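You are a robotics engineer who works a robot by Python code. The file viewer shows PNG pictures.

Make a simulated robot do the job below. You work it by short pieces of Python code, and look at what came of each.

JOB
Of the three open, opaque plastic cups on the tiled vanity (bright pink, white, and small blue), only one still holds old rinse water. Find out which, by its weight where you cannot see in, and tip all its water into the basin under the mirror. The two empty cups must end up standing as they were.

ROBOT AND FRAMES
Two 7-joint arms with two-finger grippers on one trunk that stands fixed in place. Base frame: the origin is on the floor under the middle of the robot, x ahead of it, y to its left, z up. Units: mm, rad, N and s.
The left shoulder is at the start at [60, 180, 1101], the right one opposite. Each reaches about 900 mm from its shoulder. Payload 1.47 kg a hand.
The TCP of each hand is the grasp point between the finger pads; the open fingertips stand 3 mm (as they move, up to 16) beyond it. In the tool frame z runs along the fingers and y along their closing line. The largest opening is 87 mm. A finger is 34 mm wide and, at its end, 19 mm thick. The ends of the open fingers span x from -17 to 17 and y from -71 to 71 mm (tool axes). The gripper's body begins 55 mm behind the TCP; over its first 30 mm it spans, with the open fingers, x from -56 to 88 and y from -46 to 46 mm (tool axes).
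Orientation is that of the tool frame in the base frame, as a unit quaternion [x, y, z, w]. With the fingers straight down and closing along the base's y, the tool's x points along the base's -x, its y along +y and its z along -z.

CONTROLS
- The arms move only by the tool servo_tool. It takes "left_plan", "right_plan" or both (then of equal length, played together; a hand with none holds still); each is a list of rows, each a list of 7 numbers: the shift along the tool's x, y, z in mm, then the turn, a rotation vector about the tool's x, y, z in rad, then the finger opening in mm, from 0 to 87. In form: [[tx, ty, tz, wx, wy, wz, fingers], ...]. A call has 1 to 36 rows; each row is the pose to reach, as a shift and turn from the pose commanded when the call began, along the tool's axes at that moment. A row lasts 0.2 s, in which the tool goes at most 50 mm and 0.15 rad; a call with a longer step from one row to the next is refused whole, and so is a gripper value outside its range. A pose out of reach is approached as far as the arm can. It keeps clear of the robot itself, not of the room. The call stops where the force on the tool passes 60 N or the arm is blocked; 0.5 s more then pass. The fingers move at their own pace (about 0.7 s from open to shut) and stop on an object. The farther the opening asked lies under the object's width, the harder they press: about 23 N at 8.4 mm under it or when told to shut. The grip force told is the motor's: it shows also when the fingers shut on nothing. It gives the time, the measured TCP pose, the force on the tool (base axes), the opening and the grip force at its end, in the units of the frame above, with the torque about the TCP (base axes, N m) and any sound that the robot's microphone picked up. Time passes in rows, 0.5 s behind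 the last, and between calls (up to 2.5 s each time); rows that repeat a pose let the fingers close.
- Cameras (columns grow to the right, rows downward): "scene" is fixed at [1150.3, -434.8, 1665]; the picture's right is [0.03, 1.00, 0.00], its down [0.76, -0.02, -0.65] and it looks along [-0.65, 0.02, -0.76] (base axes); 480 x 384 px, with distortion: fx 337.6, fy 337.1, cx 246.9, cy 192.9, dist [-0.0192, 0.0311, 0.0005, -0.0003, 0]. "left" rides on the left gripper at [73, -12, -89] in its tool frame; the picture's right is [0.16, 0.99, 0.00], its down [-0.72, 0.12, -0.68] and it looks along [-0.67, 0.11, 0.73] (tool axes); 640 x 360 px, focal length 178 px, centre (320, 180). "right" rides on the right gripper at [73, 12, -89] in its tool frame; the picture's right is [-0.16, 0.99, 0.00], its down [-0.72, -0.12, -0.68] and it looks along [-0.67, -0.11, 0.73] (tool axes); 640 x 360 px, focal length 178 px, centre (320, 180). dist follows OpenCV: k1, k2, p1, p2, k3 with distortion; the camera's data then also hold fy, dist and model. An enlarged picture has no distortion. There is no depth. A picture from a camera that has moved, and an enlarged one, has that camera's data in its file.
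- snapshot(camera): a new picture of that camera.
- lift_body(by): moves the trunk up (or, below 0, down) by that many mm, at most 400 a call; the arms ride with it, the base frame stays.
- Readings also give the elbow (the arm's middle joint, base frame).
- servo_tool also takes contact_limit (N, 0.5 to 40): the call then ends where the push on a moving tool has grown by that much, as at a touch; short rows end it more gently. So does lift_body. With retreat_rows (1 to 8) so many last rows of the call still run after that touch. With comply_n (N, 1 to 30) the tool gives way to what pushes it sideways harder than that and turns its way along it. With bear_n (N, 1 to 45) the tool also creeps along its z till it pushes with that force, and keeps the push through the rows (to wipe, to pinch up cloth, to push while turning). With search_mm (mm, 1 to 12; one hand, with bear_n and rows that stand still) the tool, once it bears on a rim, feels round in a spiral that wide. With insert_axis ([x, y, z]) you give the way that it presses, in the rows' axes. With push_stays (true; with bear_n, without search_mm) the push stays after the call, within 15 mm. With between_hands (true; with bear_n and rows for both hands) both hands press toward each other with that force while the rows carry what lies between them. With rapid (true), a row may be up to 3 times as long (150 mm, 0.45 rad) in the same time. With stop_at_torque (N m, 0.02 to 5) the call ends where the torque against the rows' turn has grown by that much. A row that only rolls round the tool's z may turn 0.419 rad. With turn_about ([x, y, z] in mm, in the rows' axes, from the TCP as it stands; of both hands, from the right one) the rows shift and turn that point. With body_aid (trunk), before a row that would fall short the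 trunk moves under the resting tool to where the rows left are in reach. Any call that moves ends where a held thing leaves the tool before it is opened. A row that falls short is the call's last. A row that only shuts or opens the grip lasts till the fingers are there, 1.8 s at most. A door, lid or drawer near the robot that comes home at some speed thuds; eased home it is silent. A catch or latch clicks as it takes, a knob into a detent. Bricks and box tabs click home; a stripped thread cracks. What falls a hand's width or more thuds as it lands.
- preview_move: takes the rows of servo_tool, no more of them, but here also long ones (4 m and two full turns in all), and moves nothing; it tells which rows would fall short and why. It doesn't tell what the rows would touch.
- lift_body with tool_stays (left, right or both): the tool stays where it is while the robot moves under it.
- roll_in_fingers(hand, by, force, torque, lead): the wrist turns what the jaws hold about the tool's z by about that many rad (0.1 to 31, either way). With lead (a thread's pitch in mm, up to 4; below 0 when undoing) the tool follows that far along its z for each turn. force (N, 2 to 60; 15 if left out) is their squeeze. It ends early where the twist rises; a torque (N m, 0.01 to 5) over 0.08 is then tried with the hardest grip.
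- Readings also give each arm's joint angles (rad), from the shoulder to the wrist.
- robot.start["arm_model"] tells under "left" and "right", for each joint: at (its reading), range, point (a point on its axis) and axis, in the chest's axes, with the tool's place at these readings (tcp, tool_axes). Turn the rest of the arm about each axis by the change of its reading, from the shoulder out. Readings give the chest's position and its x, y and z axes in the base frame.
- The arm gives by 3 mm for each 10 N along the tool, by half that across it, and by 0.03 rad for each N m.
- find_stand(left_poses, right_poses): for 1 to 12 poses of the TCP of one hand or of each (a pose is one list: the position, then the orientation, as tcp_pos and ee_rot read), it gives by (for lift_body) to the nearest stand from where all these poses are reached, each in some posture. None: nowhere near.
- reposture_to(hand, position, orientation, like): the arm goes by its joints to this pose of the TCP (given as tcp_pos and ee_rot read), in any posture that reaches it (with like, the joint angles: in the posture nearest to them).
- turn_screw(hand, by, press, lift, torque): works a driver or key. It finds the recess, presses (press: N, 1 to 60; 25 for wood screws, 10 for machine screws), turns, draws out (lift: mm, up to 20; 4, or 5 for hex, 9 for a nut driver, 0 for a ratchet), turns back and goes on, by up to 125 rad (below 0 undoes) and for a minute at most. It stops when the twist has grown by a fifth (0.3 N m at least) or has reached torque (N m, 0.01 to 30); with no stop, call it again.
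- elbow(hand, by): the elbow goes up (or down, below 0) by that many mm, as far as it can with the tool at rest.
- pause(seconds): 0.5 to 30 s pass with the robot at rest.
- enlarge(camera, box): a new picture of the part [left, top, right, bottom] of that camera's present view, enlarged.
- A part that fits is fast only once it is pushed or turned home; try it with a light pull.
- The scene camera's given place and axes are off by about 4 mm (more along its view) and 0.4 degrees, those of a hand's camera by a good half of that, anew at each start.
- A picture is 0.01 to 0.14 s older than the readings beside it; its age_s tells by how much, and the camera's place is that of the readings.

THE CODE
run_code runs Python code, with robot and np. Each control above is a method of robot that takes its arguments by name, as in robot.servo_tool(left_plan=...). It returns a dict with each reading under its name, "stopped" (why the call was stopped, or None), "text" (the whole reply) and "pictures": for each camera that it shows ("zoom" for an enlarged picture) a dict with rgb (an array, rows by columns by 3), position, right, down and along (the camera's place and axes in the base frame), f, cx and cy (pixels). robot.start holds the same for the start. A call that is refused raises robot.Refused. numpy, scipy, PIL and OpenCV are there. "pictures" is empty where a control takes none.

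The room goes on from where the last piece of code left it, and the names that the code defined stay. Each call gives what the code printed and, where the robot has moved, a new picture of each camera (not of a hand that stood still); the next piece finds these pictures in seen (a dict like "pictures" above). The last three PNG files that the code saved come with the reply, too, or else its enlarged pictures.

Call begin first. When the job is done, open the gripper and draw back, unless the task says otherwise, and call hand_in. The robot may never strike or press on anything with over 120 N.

Request:
begin()

```text
The code runs in /workdir/runs/start0.
time_s: 0.0
left_tcp_pos: [464.7, -19.2, 1202.8]
left_ee_rot: [0.0, 1.0, 0.0, 0.0]
left_ft_force: [-0.1, 0.2, -0.5]
left_wrist_torque: [0.02, -0.03, -0.03]
left_width: 86.9
left_gripper_force: 0.0
left_joint angles: [-0.637, 0.401, -0.026, 1.616, -0.281, 1.339, 0.707]
left_elbow: [203.4, 191.3, 1437.4]
right_tcp_pos: [186.4, -561.5, 1186.0]
right_ee_rot: [-0.001, 1.0, 0.0, 0.0]
right_ft_force: [-0.3, 0.3, -0.1]
right_wrist_torque: [0.0, 0.03, -0.01]
right_width: 86.8
right_gripper_force: 0.0
right_joint angles: [0.934, -0.229, -0.148, 1.822, -0.206, 1.239, -1.045]
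right_elbow: [30.1, -271.9, 1453.8]
trunk travel left (down, up): [-100.0, 130.0]
chest position: [29.8, -0.5, 1100.4]
chest axes: [[1.0, 0.0, 0.0], [0.0, 1.0, 0.0], [0.0, 0.0, 1.0]]
at 0 s; pictures: scene, right, left
```

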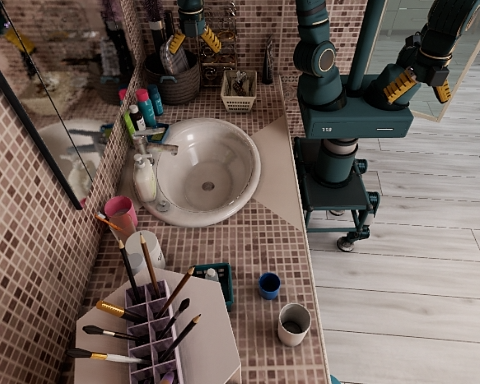

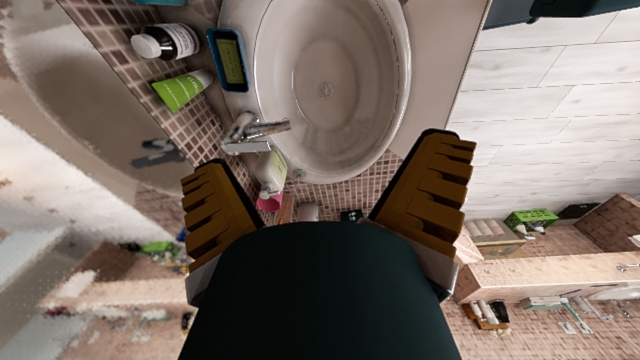

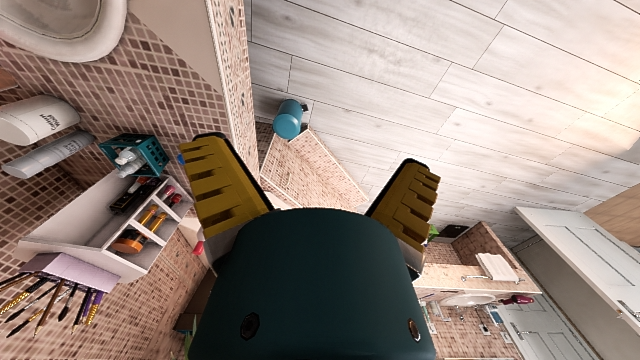

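```python
import numpy as np, json
print({k:v for k,v in robot.start.items() if k not in('pictures','text')})
for k,p in robot.start['pictures'].items():
    print(k,{a:b for a,b in p.items() if a!='rgb'})
r=robot.enlarge(camera='scene',box=[60,170,220,298])
from PIL import Image
Image.fromarray(r['pictures']['zoom']['rgb']).save('z1.png')
print({a:b for a,b in r['pictures']['zoom'].items() if a!='rgb'})
r=robot.enlarge(camera='scene',box=[180,240,340,368])
Image.fromarray(r['pictures']['zoom']['rgb']).save('z2.png')
r=robot.enlarge(camera='scene',box=[80,50,320,242])
Image.fromarray(r['pictures']['zoom']['rgb']).save('z3.png')
```

```text
{'stopped': None, 'time_s': 0.0, 'left_tcp_pos': [464.7, -19.2, 1202.8], 'left_ee_rot': [0.0, 1.0, 0.0, 0.0], 'left_ft_force': [-0.1, 0.2, -0.5], 'left_wrist_torque': [0.02, -0.03, -0.03], 'left_width': 86.9, 'left_gripper_force': 0.0, 'left_joint angles': [-0.637, 0.401, -0.026, 1.616, -0.281, 1.339, 0.707], 'left_elbow': [203.4, 191.3, 1437.4], 'right_tcp_pos': [186.4, -561.5, 1186.0], 'right_ee_rot': [-0.001, 1.0, 0.0, 0.0], 'right_ft_force': [-0.3, 0.3, -0.1], 'right_wrist_torque': [0.0, 0.03, -0.01], 'right_width': 86.8, 'right_gripper_force': 0.0, 'right_joint angles': [0.934, -0.229, -0.148, 1.822, -0.206, 1.239, -1.045], 'right_elbow': [30.1, -271.9, 1453.8], 'trunk travel left (down, up)': [-100.0, 130.0], 'chest position': [29.8, -0.5, 1100.4], 'chest axes': [[1.0, 0.0, 0.0], [0.0, 1.0, 0.0], [0.0, 0.0, 1.0]], 'arm_model': {'left': {'at': [-0.63792, 0.4023, -0.0267, 1.61565, -0.2817, 1.33937, 0.70721], 'range': [[-2.25147, 2.25147], [-1.46608, 2.05949], [-2.56563, 2.56563], [0.03491, 2.56563], [-2.86234, 2.86234], [-2.00713, 2.00713], [-3.00197, 3.00197]], 'point': [[30.0, 122.9, -155.6], [30.0, 179.7, 0.0], [64.3, 190.2, 103.1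], [172.8, 191.2, 336.7], [265.4, 125.8, 347.2], [434.5, -18.7, 294.8], [434.5, -18.7, 224.8]], 'axis': [[0.0, 0.3429, 0.9394], [0.5955, 0.7546, -0.2755], [-0.3145, -0.0965, -0.9444], [0.5756, 0.7717, -0.2706], [-0.74, 0.6323, 0.2293], [0.6496, 0.7602, 0.0], [0.0, 0.0, 1.0]], 'slides': [False, False, False, False, False, False, False], 'tcp': [434.5, -18.7, 102.4], 'tool_axes': [[-1.0, 0.0, 0.0], [0.0, 1.0, 0.0], [0.0, 0.0, -1.0]]}, 'right': {'at': [0.93358, -0.22794, -0.14748, 1.82143, -0.20612, 1.23953, -1.04545], 'range': [[-2.25147, 2.25147], [-1.46608, 2.05949], [-2.56563, 2.56563], [0.03491, 2.56563], [-2.86234, 2.86234], [-2.00713, 2.00713], [-3.00197, 3.00197]], 'point': [[30.0, -122.9, -155.6], [30.0, -179.7, 0.0], [15.3, -197.5, 106.7], [-1.9, -272.4, 352.6], [48.5, -374.6, 352.3], [156.8, -561.5, 278.0], [156.8, -561.5, 208.0]], 'axis': [[0.0, 0.3429, -0.9394], [0.8038, 0.5589, 0.204], [-0.1345, -0.1634, 0.9774], [0.8802, 0.4333, 0.1935], [0.4743, -0.8181, -0.3252], [0.8652, 0.5015, 0.0001], [0.0001, 0.0001, -1.0]], 'slides': [False, False, False, False, False, False, False], 'tcp': [156.8, -561.5, 85.6], 'tool_axes': [[-1.0, 0.0, -0.0001], [0.0, 1.0, 0.0001], [0.0001, 0.0001, -1.0]]}}}
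scene {'position': array([1150.3, -434.8, 1665. ]), 'right': array([0.0265, 0.9996, 0.    ]), 'down': array([ 0.7574, -0.0201, -0.6526]), 'along': array([-0.6524,  0.0173, -0.7577]), 'f': 337.6, 'cx': 246.9, 'cy': 192.9, 'fy': 337.1, 'dist': array([-0.0192,  0.0311,  0.0005, -0.0003,  0.    ]), 'model': 'radial', 'age_s': 0.066}
right {'position': array([ 112.5, -551.2, 1275.9]), 'right': array([ 1.596e-01,  9.872e-01, -6.000e-04]), 'down': array([ 0.7246, -0.1167,  0.6792]), 'along': array([ 0.6704, -0.1089, -0.7339]), 'f': 177.6, 'cx': 320.0, 'cy': 180.0, 'age_s': 0.085}
left {'position': array([ 391.6,  -31.8, 1292.3]), 'right': array([-0.1572,  0.9876,  0.001 ]), 'down': array([0.7246, 0.1146, 0.6796]), 'along': array([ 0.6711,  0.1075, -0.7336]), 'f': 177.6, 'cx': 320.0, 'cy': 180.0, 'age_s': 0.078}
{'position': array([1150.3, -434.8, 1665. ]), 'right': array([0.0265, 0.9996, 0.    ]), 'down': array([ 0.7574, -0.0201, -0.6526]), 'along': array([-0.6524,  0.0173, -0.7577]), 'f': 1009.2, 'cx': 560.1, 'cy': 68.8, 'age_s': 0.066}
at 0 s; pictures: z1.png, z2.png, z3.png
```

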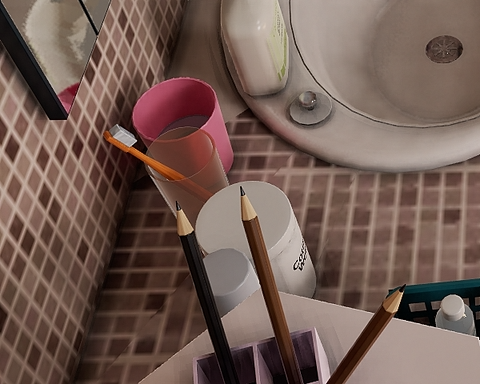

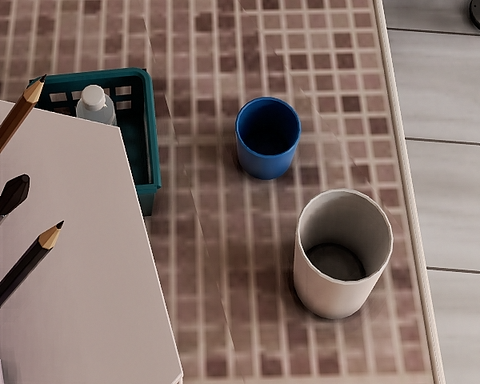

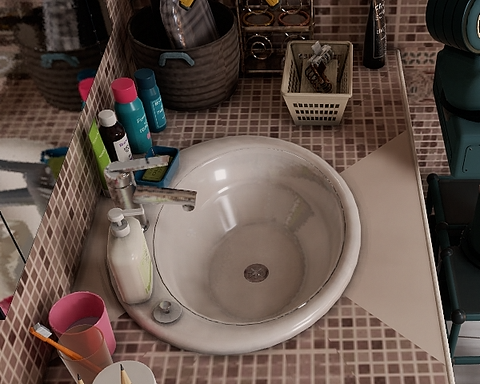

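```python
import cv2
from scipy.spatial.transform import Rotation as R
def ray(p,u,v):
    if 'dist' in p and p.get('dist') is not None:
        K=np.array([[p['f'],0,p['cx']],[0,p.get('fy',p['f']),p['cy']],[0,0,1]])
        x,y=cv2.undistortPoints(np.array([[[u,v]]],float),K,np.array(p['dist']))[0,0]
    else:
        x=(u-p['cx'])/p['f'];y=(v-p['cy'])/p['f']
    d=np.array(p['along'])+x*np.array(p['right'])+y*np.array(p['down'])
    return np.array(p['position'],float),d/np.linalg.norm(d)
def atz(p,u,v,z):
    o,d=ray(p,u,v);return o+d*(z-o[2])/d[2]
def tri(*obs):
    A=np.zeros((3,3));b=np.zeros(3)
    for p,u,v in obs:
        o,d=ray(p,u,v);M=np.eye(3)-np.outer(d,d);A+=M;b+=M@o
    X=np.linalg.solve(A,b)
    res=[np.linalg.norm(np.cross(X-ray(p,u,v)[0],ray(p,u,v)[1])) for p,u,v in obs]
    return X.round(1),np.round(res,1)
def proj(p,X):
    X=np.array(X,float)-np.array(p['position'])
    z=X@np.array(p['along']);x=X@np.array(p['right'])/z;y=X@np.array(p['down'])/z
    if 'dist' in p:
        k1,k2,p1,p2,k3=p['dist'];r2=x*x+y*y;s=1+k1*r2+k2*r2*r2
        x,y=x*s+2*p1*x*y+p2*(r2+2*x*x),y*s+p1*(r2+2*y*y)+2*p2*x*y
    return np.stack([p['cx']+p['f']*x,p['cy']+p.get('fy',p['f'])*y],-1)
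def zoom(cam,box,name=None,scale=1):
    r=robot.enlarge(camera=cam,box=box);p=r['pictures']['zoom']
    if name:
        im=Image.fromarray(p['rgb'])
        if scale!=1: im=im.resize((int(im.width*scale),int(im.height*scale)),Image.LANCZOS)
        im.save(name)
    return p
S0=robot.start['pictures']['scene'];R0=robot.start['pictures']['right'];L0=robot.start['pictures']['left']
print('drain',tri((S0,208,186),(R0,325,90)))
print('plug',tri((S0,163,205),(R0,298,175)))
print('tap',tri((S0,177,149),(R0,289,126)))
zp=zoom('scene',[85,185,165,249],'z1.png',2)
zr=zoom('right',[230,140,390,230],'z2.png',1.5)
zl=zoom('left',[0,60,280,218],'z3.png',1.5)
```

```text
drain (array([ 277.7, -562.3,  696.9]), array([0.7, 0.7]))
plug (array([ 479.9, -682.5,  836.6]), array([1.6, 1.6]))
tap (array([ 283.6, -650. ,  894.7]), array([0.8, 0.8]))
at 0 s; pictures: z1.png, z2.png, z3.png
```

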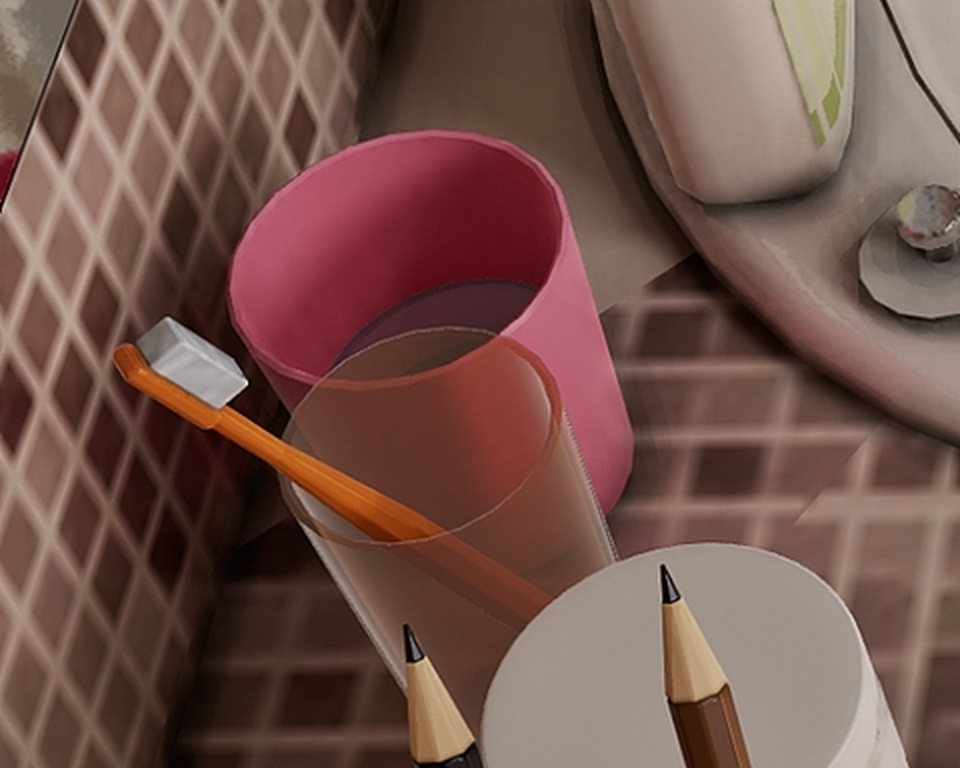

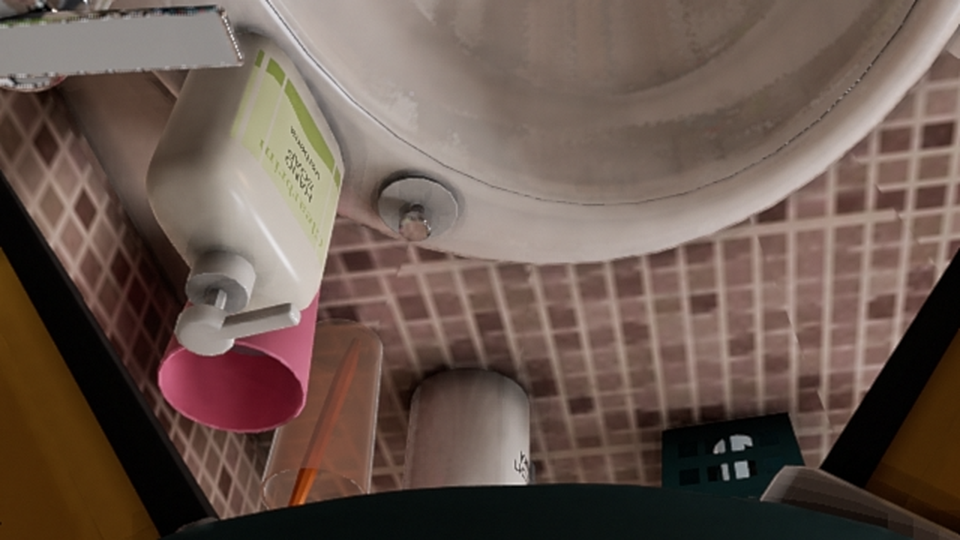

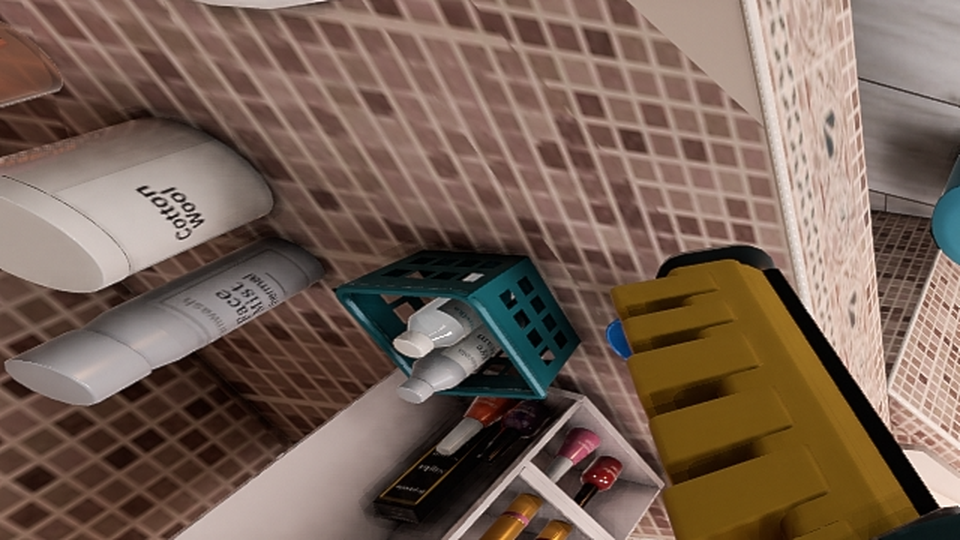

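```python
ST=dict(robot.start)
def upd(r):
    for k,v in r.items():
        if k not in('pictures','text'): ST[k]=v
    return r
def pose(h):
    return np.array(ST[h+'_tcp_pos'],float),R.from_quat(ST[h+'_ee_rot'])
CMD={h:pose(h) for h in('left','right')}
FING={'left':87.,'right':87.}
def rows_to(h,wps,fing=None,step=35,astep=0.1,ease=True):
    p0,r0=CMD[h]; f=FING[h] if fing is None else fing
    rows=[];pa,ra=p0,r0
    for pb,rb in wps:
        pb=np.array(pb,float)
        dv=(ra.inv()*rb).as_rotvec()
        n=max(np.linalg.norm(pb-pa)/step,np.linalg.norm(dv)/astep)
        n=max(1,int(np.ceil(n*(1.5 if ease else 1))))
        for i in range(1,n+1):
            t=i/n
            if ease: t=t*t*(3-2*t)
            p=pa+(pb-pa)*t; r=ra*R.from_rotvec(dv*t)
            rows.append([*r0.inv().apply(p-p0),*(r0.inv()*r).as_rotvec(),f])
        pa,ra=pb,rb
    return [[float(x) for x in r] for r in rows]
def show(h):
    print(h,'t',ST.get('time_s'),'pos',ST[h+'_tcp_pos'],'rot',ST[h+'_ee_rot'],'F',ST[h+'_ft_force'],'T',ST[h+'_wrist_torque'],'w',ST[h+'_width'],'g',ST[h+'_gripper_force'],'\n  q',ST[h+'_joint angles'],'elb',ST[h+'_elbow'],'chest',ST['chest position'],'stop',ST['stopped'])
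def play(h,rows,**kw):
    # rows relative to CMD; split in calls of 36
    p0,r0=CMD[h]
    ab=[(p0+r0.apply(x[:3]),r0*R.from_rotvec(x[3:6]),x[6]) for x in rows]
    r=None
    while ab:
        ch,ab=ab[:36],ab[36:]
        p0,r0=CMD[h]
        rr=[[float(v) for v in (*r0.inv().apply(p-p0),*(r0.inv()*q).as_rotvec(),f)] for p,q,f in ch]
        r=upd(robot.servo_tool(**{h+'_plan':rr},**kw))
        FING[h]=ch[-1][2]
        pm,rm=pose(h)
        if r['stopped'] :
            CMD[h]=pose(h);print('STOPPED',r['stopped']);break
        e=np.linalg.norm(pm-ch[-1][0]);ea=(rm.inv()*ch[-1][1]).magnitude()
        if e>6 or ea>0.05:
            print('SHORT',e,ea,r['text']);CMD[h]=pose(h);break
        CMD[h]=(ch[-1][0],ch[-1][1])
    return r
def go(h,p,rot=None,fing=None,step=35,astep=0.1,**kw):
    if rot is None: rot=CMD[h][1]
    r=play(h,rows_to(h,[(p,rot)],fing,step,astep),**kw);show(h);return r
def prev(h,wps):
    rows=rows_to(h,wps,step=1e4,astep=0.5,ease=False)
    return robot.preview_move(**{h+'_plan':rows})['text']
def frame(z,x):
    z=np.array(z,float);z/=np.linalg.norm(z);x=np.array(x,float);x-=z*(x@z);x/=np.linalg.norm(x)
    return R.from_matrix(np.c_[x,np.cross(z,x),z])
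DOWN=R.from_quat([0,1,0,0])
def snap(c,name=None,scale=1.5):
    p=robot.snapshot(camera=c)['pictures'][c]
    if name:
        im=Image.fromarray(p['rgb']);im.resize((int(im.width*scale),int(im.height*scale)),Image.LANCZOS).save(name)
    return p
print('pink rim',tri((zp,198,129),(zr,156,256)))
print('pump',tri((S0,139,157),(zr,136,220)))
for z in (950,1000,1050,1100): print(z,atz(S0,82,208,z).round(),atz(S0,135,65,z).round())
for uv in [(269,283),(294,317),(300,200),(330,380),(100,260),(120,180)]: print(uv,atz(S0,*uv,820).round())
print(prev('right',[([330,-561,1220],DOWN)]))
```

```text
pink rim (array([ 534.8, -790.5,  901. ]), array([0.8, 0.8]))
pump (array([ 410. , -736.8,  979.6]), array([2.4, 2.4]))
950 [ 577. -865.  950.] [-183. -866.  950.]
1000 [ 617. -835. 1000.] [ -90. -836. 1000.]
1050 [ 657. -804. 1050.] [   4. -806. 1050.]
1100 [ 697. -774. 1100.] [  97. -776. 1100.]
(269, 283) [ 744. -365.  820.]
(294, 317) [ 838. -308.  820.]
(300, 200) [ 458. -244.  820.]
(330, 380) [ 981. -244.  820.]
(100, 260) [ 662. -837.  820.]
(120, 180) [ 353. -848.  820.]
every row is in reach
at 0 s; pictures: scene
```

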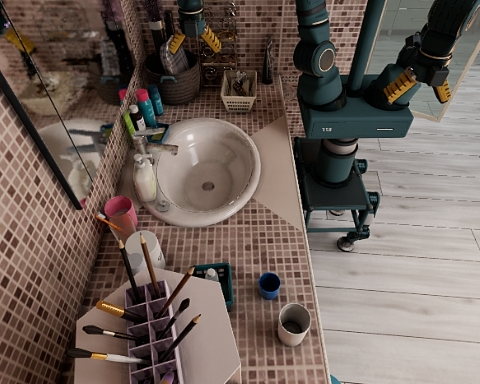

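```python
def yaw(a): return R.from_euler('z',a,degrees=True)*DOWN
print(prev('right',[([430,-600,1150],yaw(-55))]))
go('right',[430,-600,1150],yaw(-55))
R1=snap('right','r1.png',2)
```

```text
every row is in reach
right t 3.4 pos [429.5, -600.4, 1149.3] rot [0.463, 0.887, 0.002, 0.001] F [-0.5, 0.7, 0.6] T [-0.01, 0.0, -0.02] w 86.8 g 0.0 
  q [0.716, 0.314, 0.019, 1.258, -0.274, 1.347, 0.295] elb [171.8, -385.9, 1384.1] chest [29.8, -0.5, 1100.4] stop None
at 3 s; pictures: scene, right, r1.png
```

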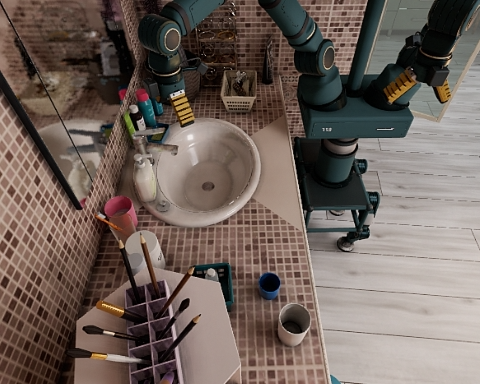

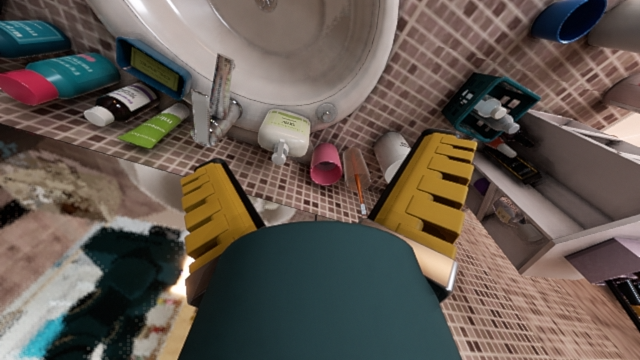

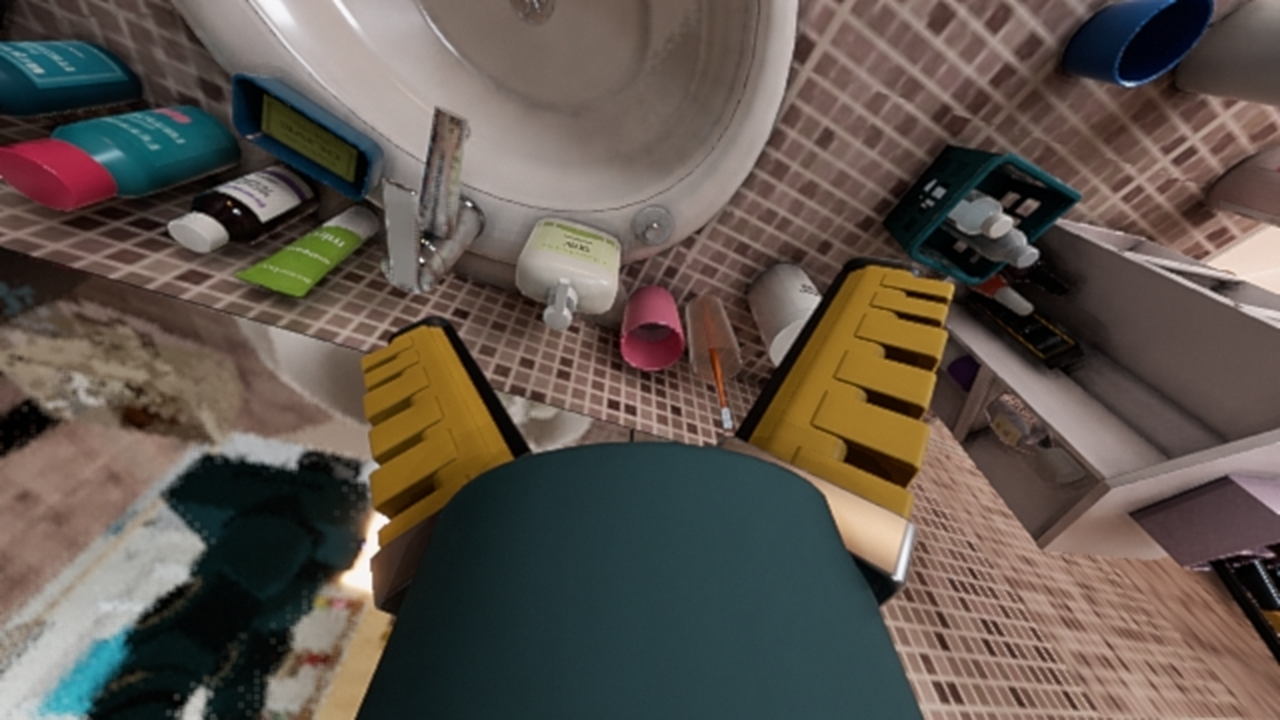

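```python
Z1=zoom('right',[250,90,440,220],'z1.png',2)
print(Z1['rgb'].shape)
go('right',[560,-600,1130],yaw(-90))
R2=snap('right','r1.png',2)
Z2=zoom('right',[230,70,420,200],'z2.png',2)
```

```text
(360, 640, 3)
right t 5.9 pos [560.3, -600.7, 1130.3] rot [0.708, 0.706, 0.0, -0.003] F [0.0, -0.4, -0.2] T [0.01, -0.03, 0.03] w 86.8 g 0.0 
  q [0.546, 0.754, -0.073, 0.586, -0.237, 1.607, 0.946] elb [296.2, -400.1, 1276.3] chest [29.8, -0.5, 1100.4] stop None
at 6 s; pictures: scene, right, z1.png, r1.png, z2.png
```

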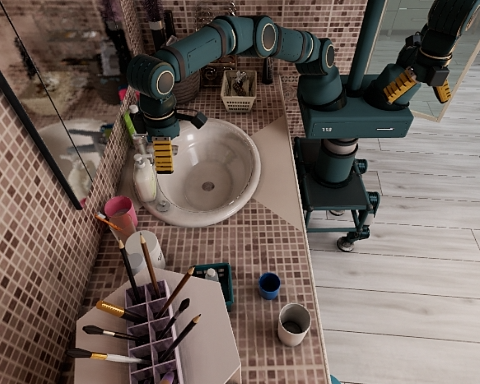

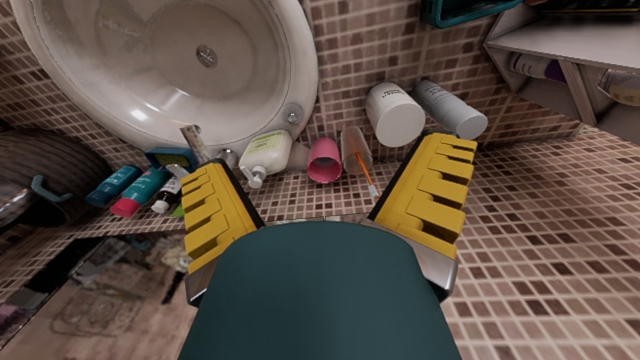

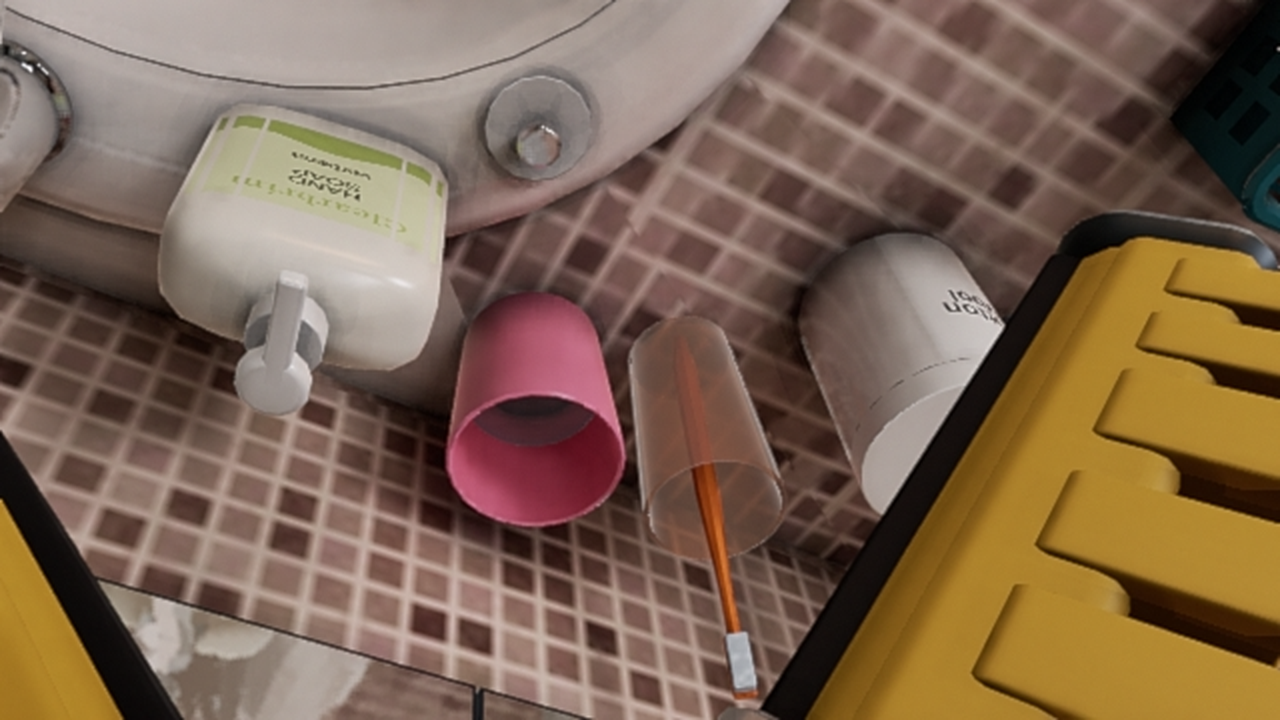

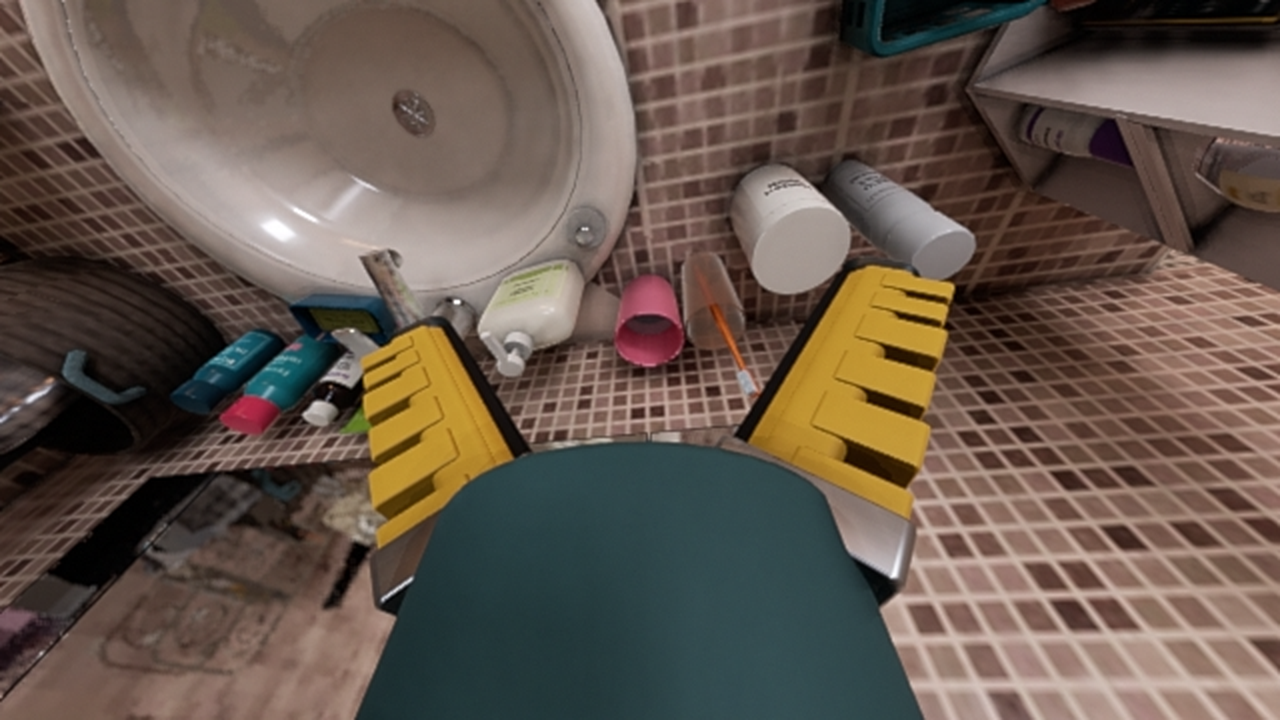

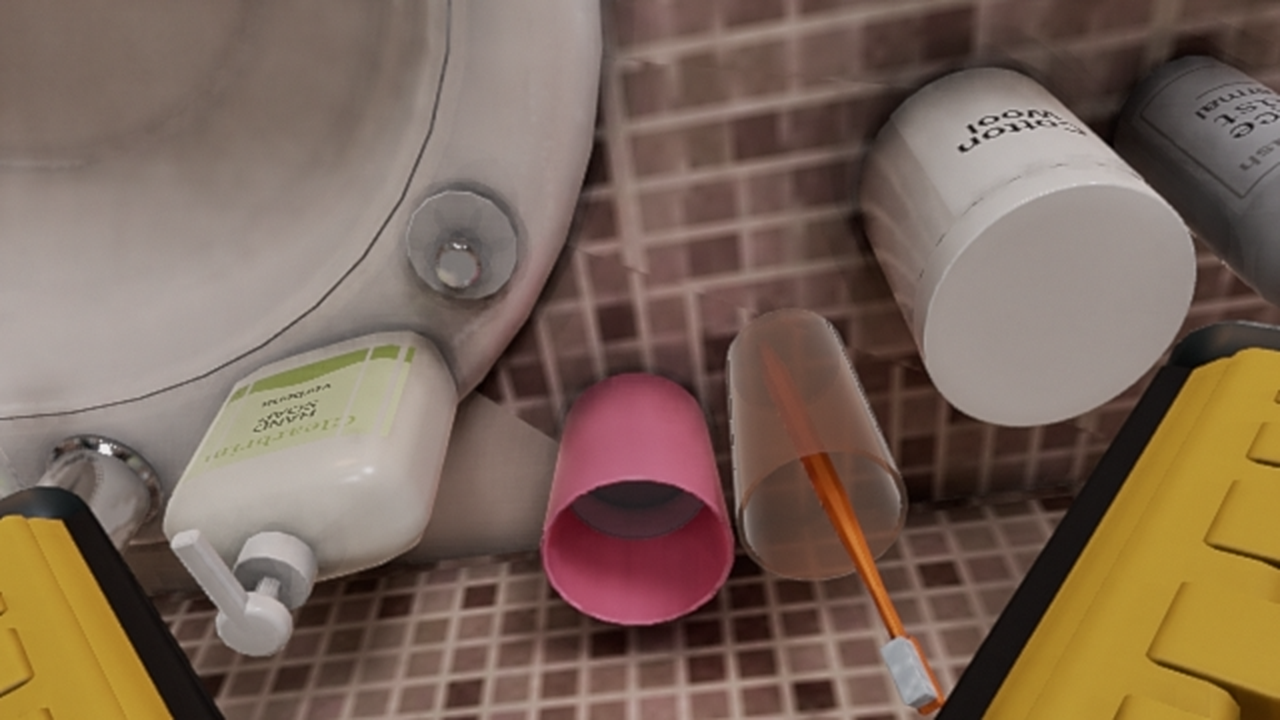

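```python
from scipy.optimize import least_squares
def fitc(obs,x0,fixz=None):
    def f(x):
        z=x[2] if fixz is None else fixz
        return np.concatenate([[np.linalg.norm(atz(p,u/s,v/s,z)[:2]-x[:2])-x[3] for u,v in pts] for p,s,pts in obs])
    o=least_squares(f,x0);return o.x.round(1),np.abs(o.fun).max().round(1)
pk=[(Z1,2,[(447,460),(470,418),(530,395),(590,409),(624,455),(600,502),(535,526),(472,505)]),
(Z2,2,[(541,548),(570,500),(635,480),(700,500),(734,555),(705,605),(640,625),(570,603)]),
(zp,2,[(229,290),(270,195),(420,130),(520,150),(565,215),(535,305),(380,388),(270,360)])]
gl=[(Z1,2,[(647,505),(670,473),(715,461),(765,473),(784,505),(765,542),(718,558),(668,543)]),
(Z2,2,[(738,520),(765,470),(830,451),(885,465),(906,508),(880,558),(815,580),(760,562)]),
(zp,2,[(278,460),(330,375),(450,327),(535,350),(563,405),(520,490),(390,545),(305,520)])]
cw=[(Z2,2,[(922,325),(960,240),(1090,183),(1170,205),(1196,270),(1140,385),(1030,425),(950,395)]),(zp,2,[(482,720),(540,620),(720,543),(820,570),(868,660)])]
print('pink',fitc(pk,[535,-790,900,35]),fitc(pk[:2],[535,-790,900,35]))
print('glass',fitc(gl,[600,-790,900,35]),fitc(gl[:2],[600,-790,900,35]))
print('cw',fitc(cw,[700,-700,900,35]))
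print('pump top',tri((Z1,273/2,380/2),(Z2,254/2,625/2)),'nozzle',tri((Z1,293/2,275/2),(Z2,183/2,538/2)))
print('plug',tri((Z1,538/2,145/2),(Z2,458/2,266/2)))
print('brush',tri((Z1,740/2,660/2),(Z2,908/2,675/2),(zp,190/2,360/2)))
print('counter crack',tri((Z1,635/2,230/2),(Z2,645/2,270/2)),tri((Z1,755/2,95/2),(Z2,625/2,65/2)))
print('mirror seam',tri((Z1,478/2,688/2),(R2,650/2,433/2)))
print('drain',tri((R1,533/2,3/2),(R2,413/2,113/2),(R0,325,90),(S0,208,186)))
print('spout',tri((R1,452/2,113/2),(R2,375/2,252/2),(R0,289,126),(S0,177,149)))
```

```text
pink (array([ 538.9, -787.5,  906.7,   39.2]), np.float64(2.3)) (array([ 539.8, -789.5,  903.6,   39.3]), np.float64(1.0))
glass (array([ 611. , -758.8,  932. ,   30.1]), np.float64(3.7)) (array([ 612.6, -760.4,  929.1,   30.2]), np.float64(3.2))
cw (array([ 684.5, -688.1,  935. ,   40.5]), np.float64(2.3))
pump top (array([ 414.6, -737.5,  978.7]), array([0.1, 0.1])) nozzle (array([ 408.6, -697. ,  980. ]), array([0.2, 0.2]))
plug (array([ 485.8, -678.4,  847.8]), array([0.3, 0.3]))
brush (array([ 631.6, -787. ,  987.1]), array([1.4, 1.1, 1.5]))
counter crack (array([ 555.9, -709.8,  806.6]), array([0.1, 0.1])) (array([ 560.2, -625. ,  830.8]), array([1.7, 1.7]))
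mirror seam (array([ 533.3, -833.9,  999.5]), array([0.1, 0.1]))
drain (array([ 281.4, -561.2,  695.4]), array([5.4, 5.4, 3.6, 3.8]))
spout (array([ 284. , -647.7,  892. ]), array([3.1, 3.8, 3.7, 2.8]))
at 6 s; pictures: none, as the robot has not moved
```

```python
for z in(800,807,815):
    print(z,[atz(Z2,u/2,v/2,z).round() for u,v in[(420,562),(545,550),(910,505),(1050,497)]],atz(Z1,440/2,415/2,z).round(),atz(zp,180/2,720/2,z).round())
print('tri corner',tri((Z2,478/2,392/2),(zp,695/2,255/2)))
print('soap label corners',tri((Z1,437/2,182/2),(Z2,412/2,347/2)),tri((Z1,228/2,118/2),(Z2,238/2,390/2)))
a=zoom('scene',[370,0,480,130],'z1.png',2)
go('left',CMD['left'][0],fing=20)
play('left',[[0,0,0,0,0,0,20]]*4)
a=zoom('scene',[370,0,480,130],'z2.png',2)
a=zoom('scene',[110,40,240,190],'z3.png',2)
```

```text
800 [array([ 409., -859.,  800.]), array([ 480., -862.,  800.]), array([ 677., -861.,  800.]), array([ 749., -867.,  800.])] [ 518. -858.  800.] [ 600. -860.  800.]
807 [array([ 412., -854.,  807.]), array([ 481., -856.,  807.]), array([ 675., -856.,  807.]), array([ 746., -862.,  807.])] [ 516. -853.  807.] [ 604. -856.  807.]
815 [array([ 415., -848.,  815.]), array([ 483., -850.,  815.]), array([ 673., -849.,  815.]), array([ 742., -855.,  815.])] [ 514. -847.  815.] [ 609. -852.  815.]
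tri corner (array([ 473.4, -747.7,  823.6]), array([0.4, 0.4]))
soap label corners (array([ 455.7, -713. ,  841. ]), array([0.4, 0.4])) (array([ 367.3, -729.6,  827.4]), array([2., 2.]))
left t 6.8 pos [464.8, -19.4, 1202.8] rot [0.0, 1.0, 0.0, 0.0] F [0.1, -0.1, -0.3] T [0.01, 0.03, -0.03] w 21.7 g 4.6 
  q [-0.639, 0.403, -0.026, 1.616, -0.281, 1.339, 0.707] elb [203.4, 191.3, 1437.4] chest [29.8, -0.5, 1100.4] stop None
at 8 s; pictures: scene, left, z1.png, z2.png, z3.png
```

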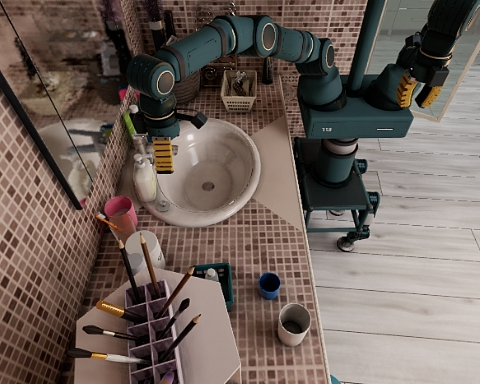

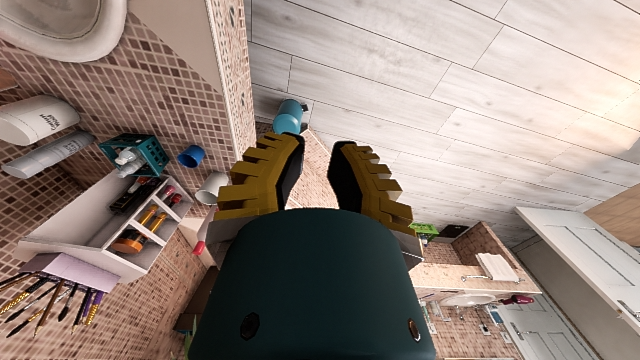

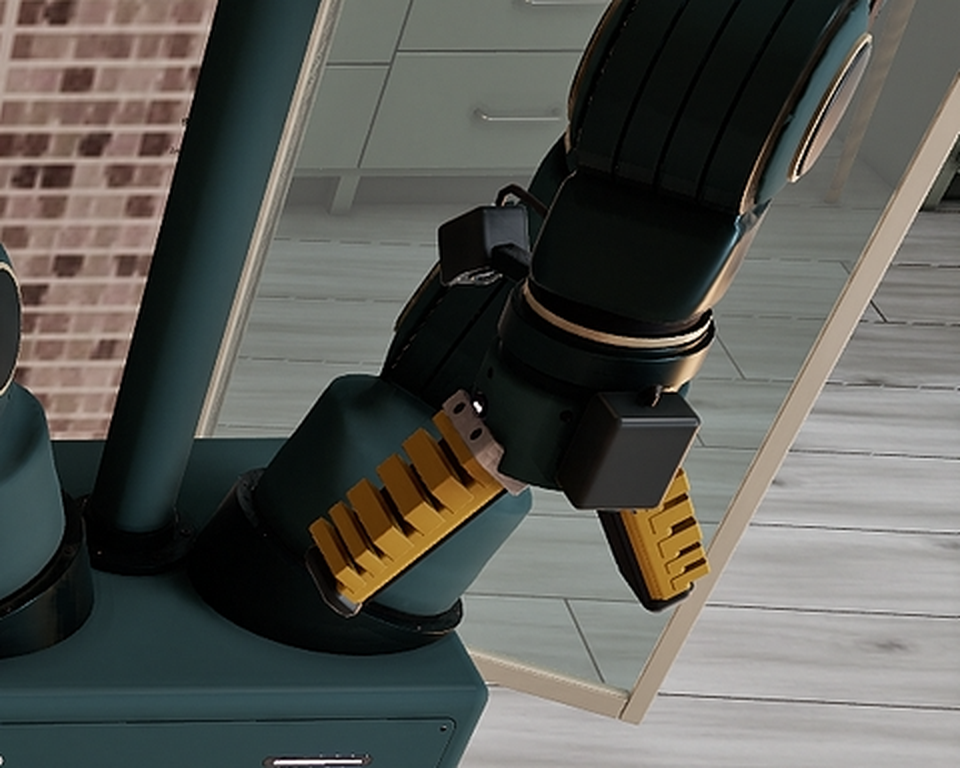

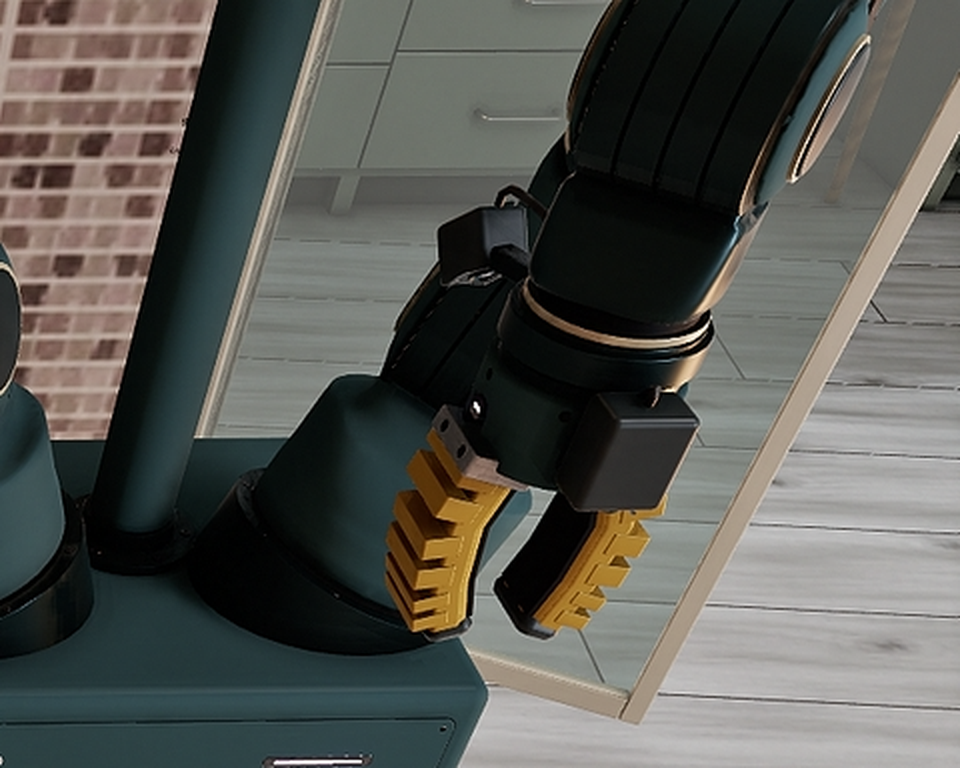

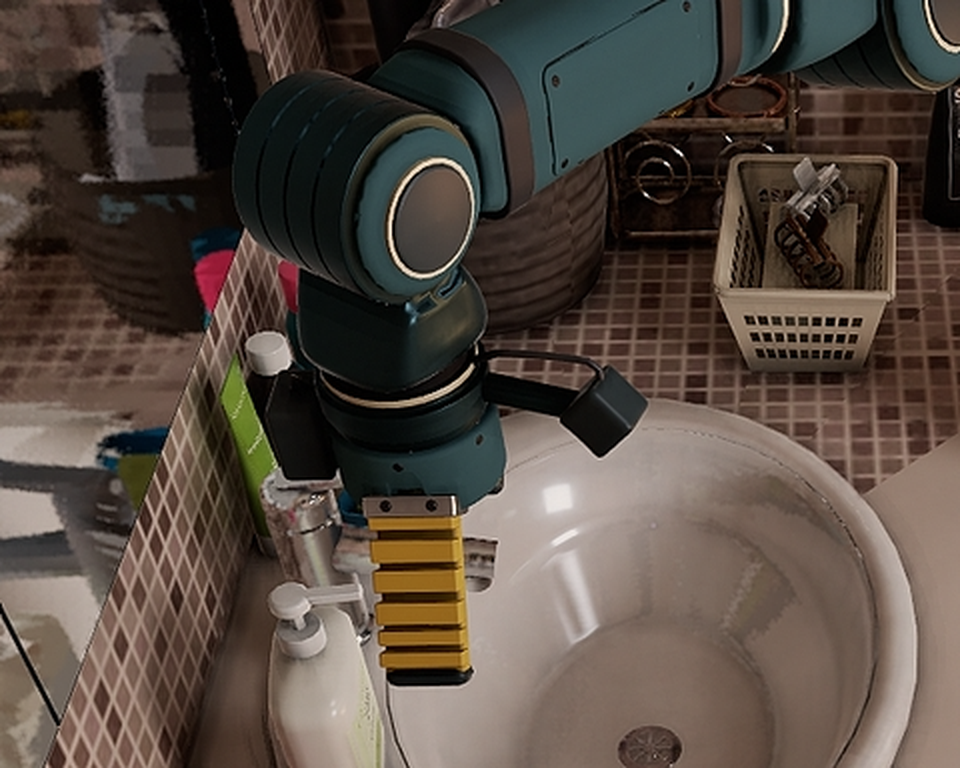

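```python
a=zoom('scene',[240,262,320,350],'z1.png',2)
go('right',[600,-420,1130],yaw(0))
rot=frame([0.45,0.03,-0.89],[-1,0,0])
print(prev('right',[([750,-380,1060],rot)]))
```

```text
right t 13.0 pos [600.6, -421.2, 1130.2] rot [0.0, 1.0, 0.0, 0.002] F [0.1, -0.1, 1.1] T [-0.03, -0.01, 0.0] w 86.8 g 0.0 
  q [0.4, 0.559, 0.223, 1.129, -0.466, 1.401, -0.15] elb [271.4, -352.9, 1344.4] chest [29.7, -0.5, 1100.4] stop None
every row is in reach
at 13 s; pictures: scene, right, z1.png
```

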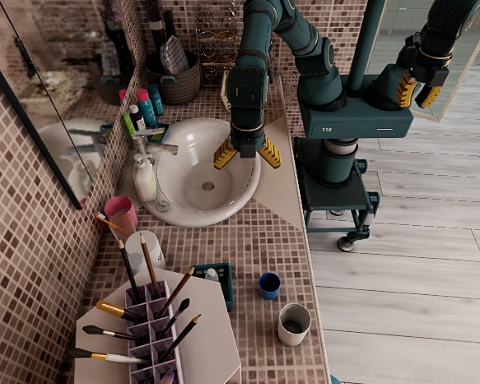

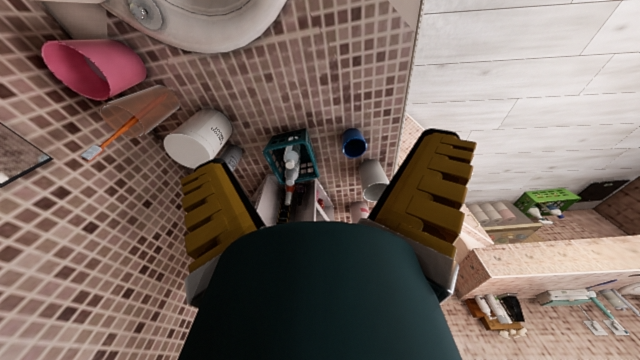

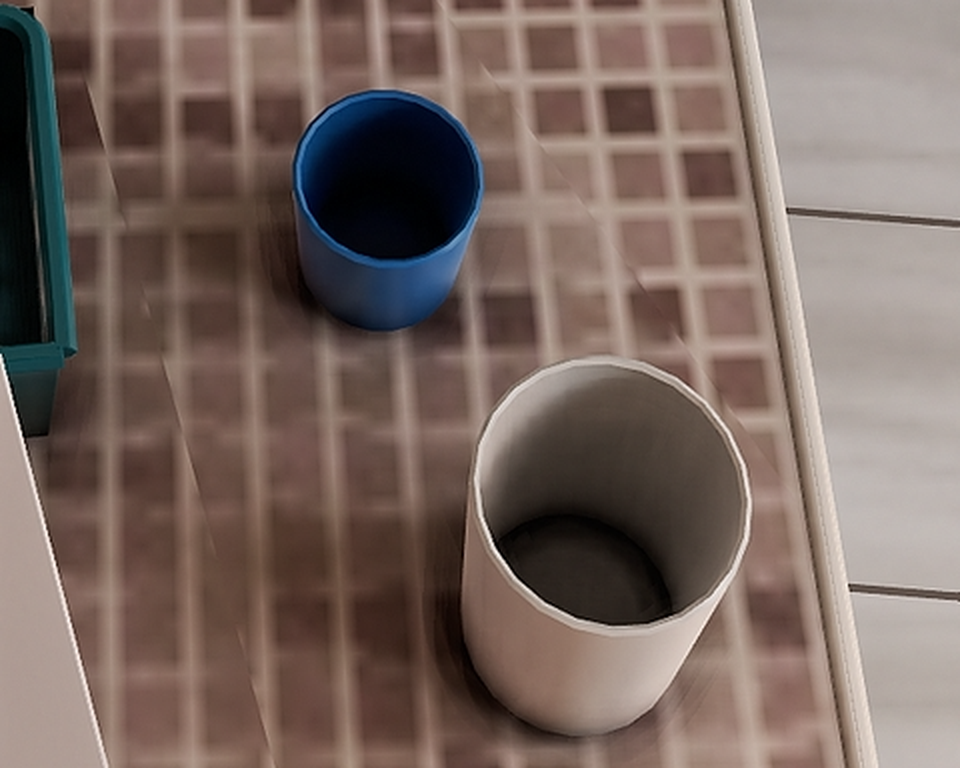

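```python
rot=frame([0.3,0.0,-0.95],[-1,0,0])
print(prev('right',[([790,-345,1030],rot)]))
print(prev('right',[([760,-345,1030],rot)]))
go('right',[760,-345,1030],rot)
R3=snap('right')
c=proj(R3,[800,-340,860]);print(c)
Z3=zoom('right',[int(c[0]-100),max(0,int(c[1]-65)),int(c[0]+100),max(0,int(c[1]-65))+130],'z1.png',2)
```

```text
every row is in reach
every row is in reach
right t 15.2 pos [761.3, -344.7, 1030.8] rot [-0.001, 0.988, -0.001, 0.152] F [-0.6, 0.8, -0.5] T [0.02, 0.01, -0.01] w 86.8 g 0.1 
  q [0.26, 0.949, 0.211, 0.798, -0.515, 1.077, -0.051] elb [368.1, -311.8, 1244.8] chest [29.9, -0.5, 1100.4] stop None
[323.53981147  76.74091858]
at 15 s; pictures: scene, right, z1.png
```

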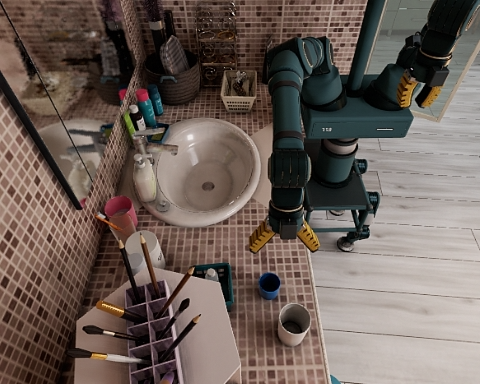

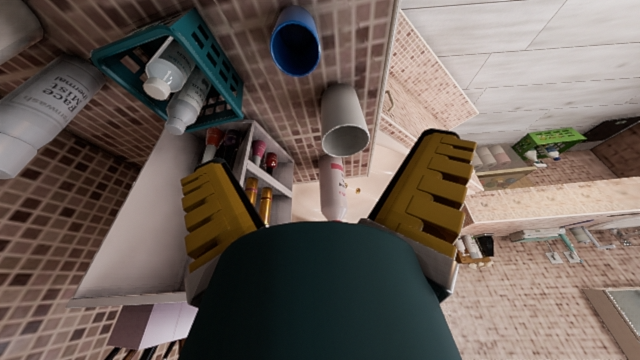

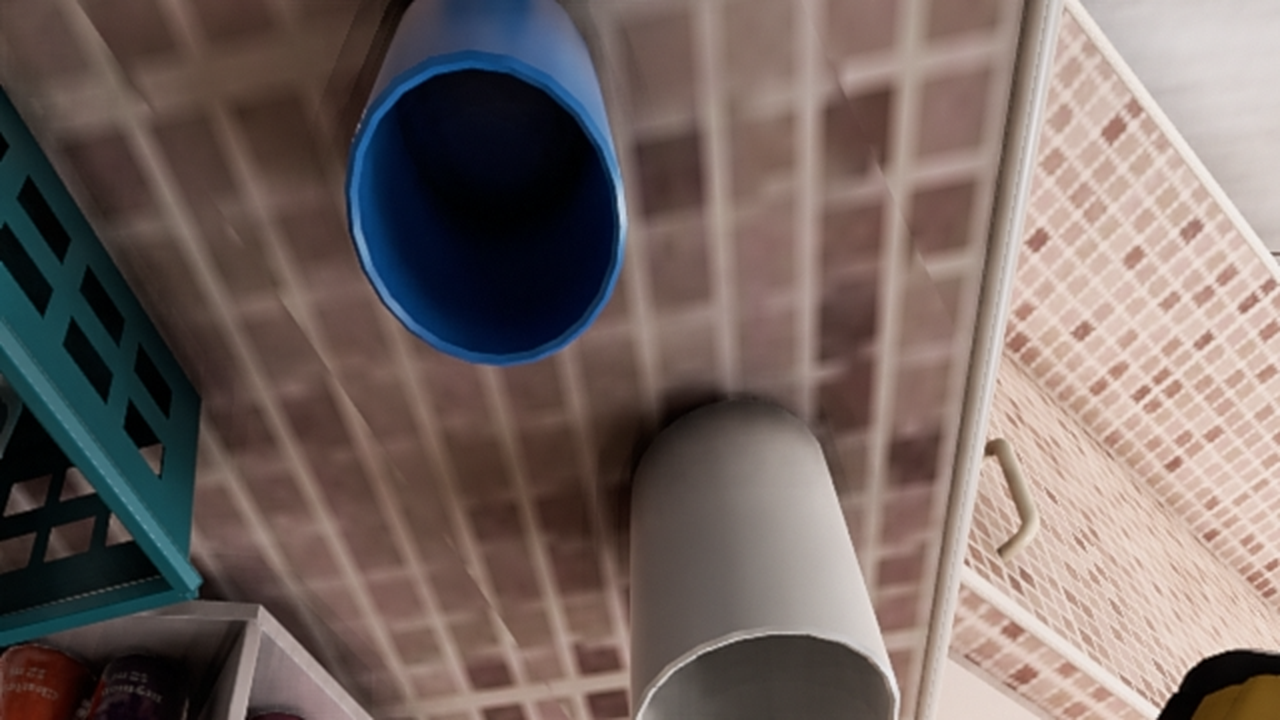

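```python
rot=frame([0.757,-0.02,-0.653],[-1,0,0])
print(prev('right',[([720,-370,1200],rot)]))
go('right',[720,-370,1200],rot)
def toolview(h,cam='scene',xface=-17,ys=(-85,85),zs=(-110,25),s=3):
    p,r=pose(h);c=proj(S0,p+r.apply([0,0,-40]))
    Z=zoom('scene',[int(c[0]-55),int(c[1]-44),int(c[0]+55),int(c[1]+44)])
    Y,Zz=np.meshgrid(np.arange(ys[0],ys[1],1/s),np.arange(zs[0],zs[1],1/s))
    P=p+r.apply(np.c_[np.full(Y.size,xface),Y.ravel(),Zz.ravel()])
    uv=proj(Z,P).reshape(*Y.shape,2).astype(np.float32)
    im=cv2.remap(Z['rgb'],uv[...,0],uv[...,1],cv2.INTER_CUBIC)
    im=(255*(im/255.)**0.6).astype(np.uint8);o=im.copy()
    for y in range(-80,81,10): cv2.line(o,(int((y-ys[0])*s),0),(int((y-ys[0])*s),im.shape[0]),(255,0,0) if y==0 else (255,255,255),1)
    for z in range(-110,21,10): cv2.line(o,(0,int((z-zs[0])*s)),(im.shape[1],int((z-zs[0])*s)),(255,0,0) if z==0 else (255,255,255),1)
    return cv2.addWeighted(im,0.7,o,0.3,0)
def grip(h,w,n=5,**kw):
    r=play(h,[[0,0,0,0,0,0,float(w)]]*n,**kw);return r
ims=[]
for w in (87,65,45,30,15,0):
    grip('right',w);print(w,ST['right_width'],ST['right_gripper_force']);ims.append(toolview('right'))
Image.fromarray(np.vstack([np.hstack(ims[:3]),np.hstack(ims[3:])])).save('z1.png')
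```

```text
every row is in reach
right t 17.4 pos [721.0, -371.6, 1200.6] rot [-0.005, 0.909, -0.015, 0.416] F [-0.3, 0.1, 0.5] T [-0.03, 0.02, 0.01] w 86.8 g 0.0 
  q [0.393, 0.454, 0.304, 1.349, -0.525, 0.485, 0.0] elb [241.5, -344.7, 1370.7] chest [29.4, -0.1, 1099.7] stop None
87 86.8 0.1
65 66.4 3.1
45 47.0 3.8
30 32.1 4.4
15 17.1 4.6
0 0.0 15.8
at 26 s; pictures: scene, right, z1.png
```

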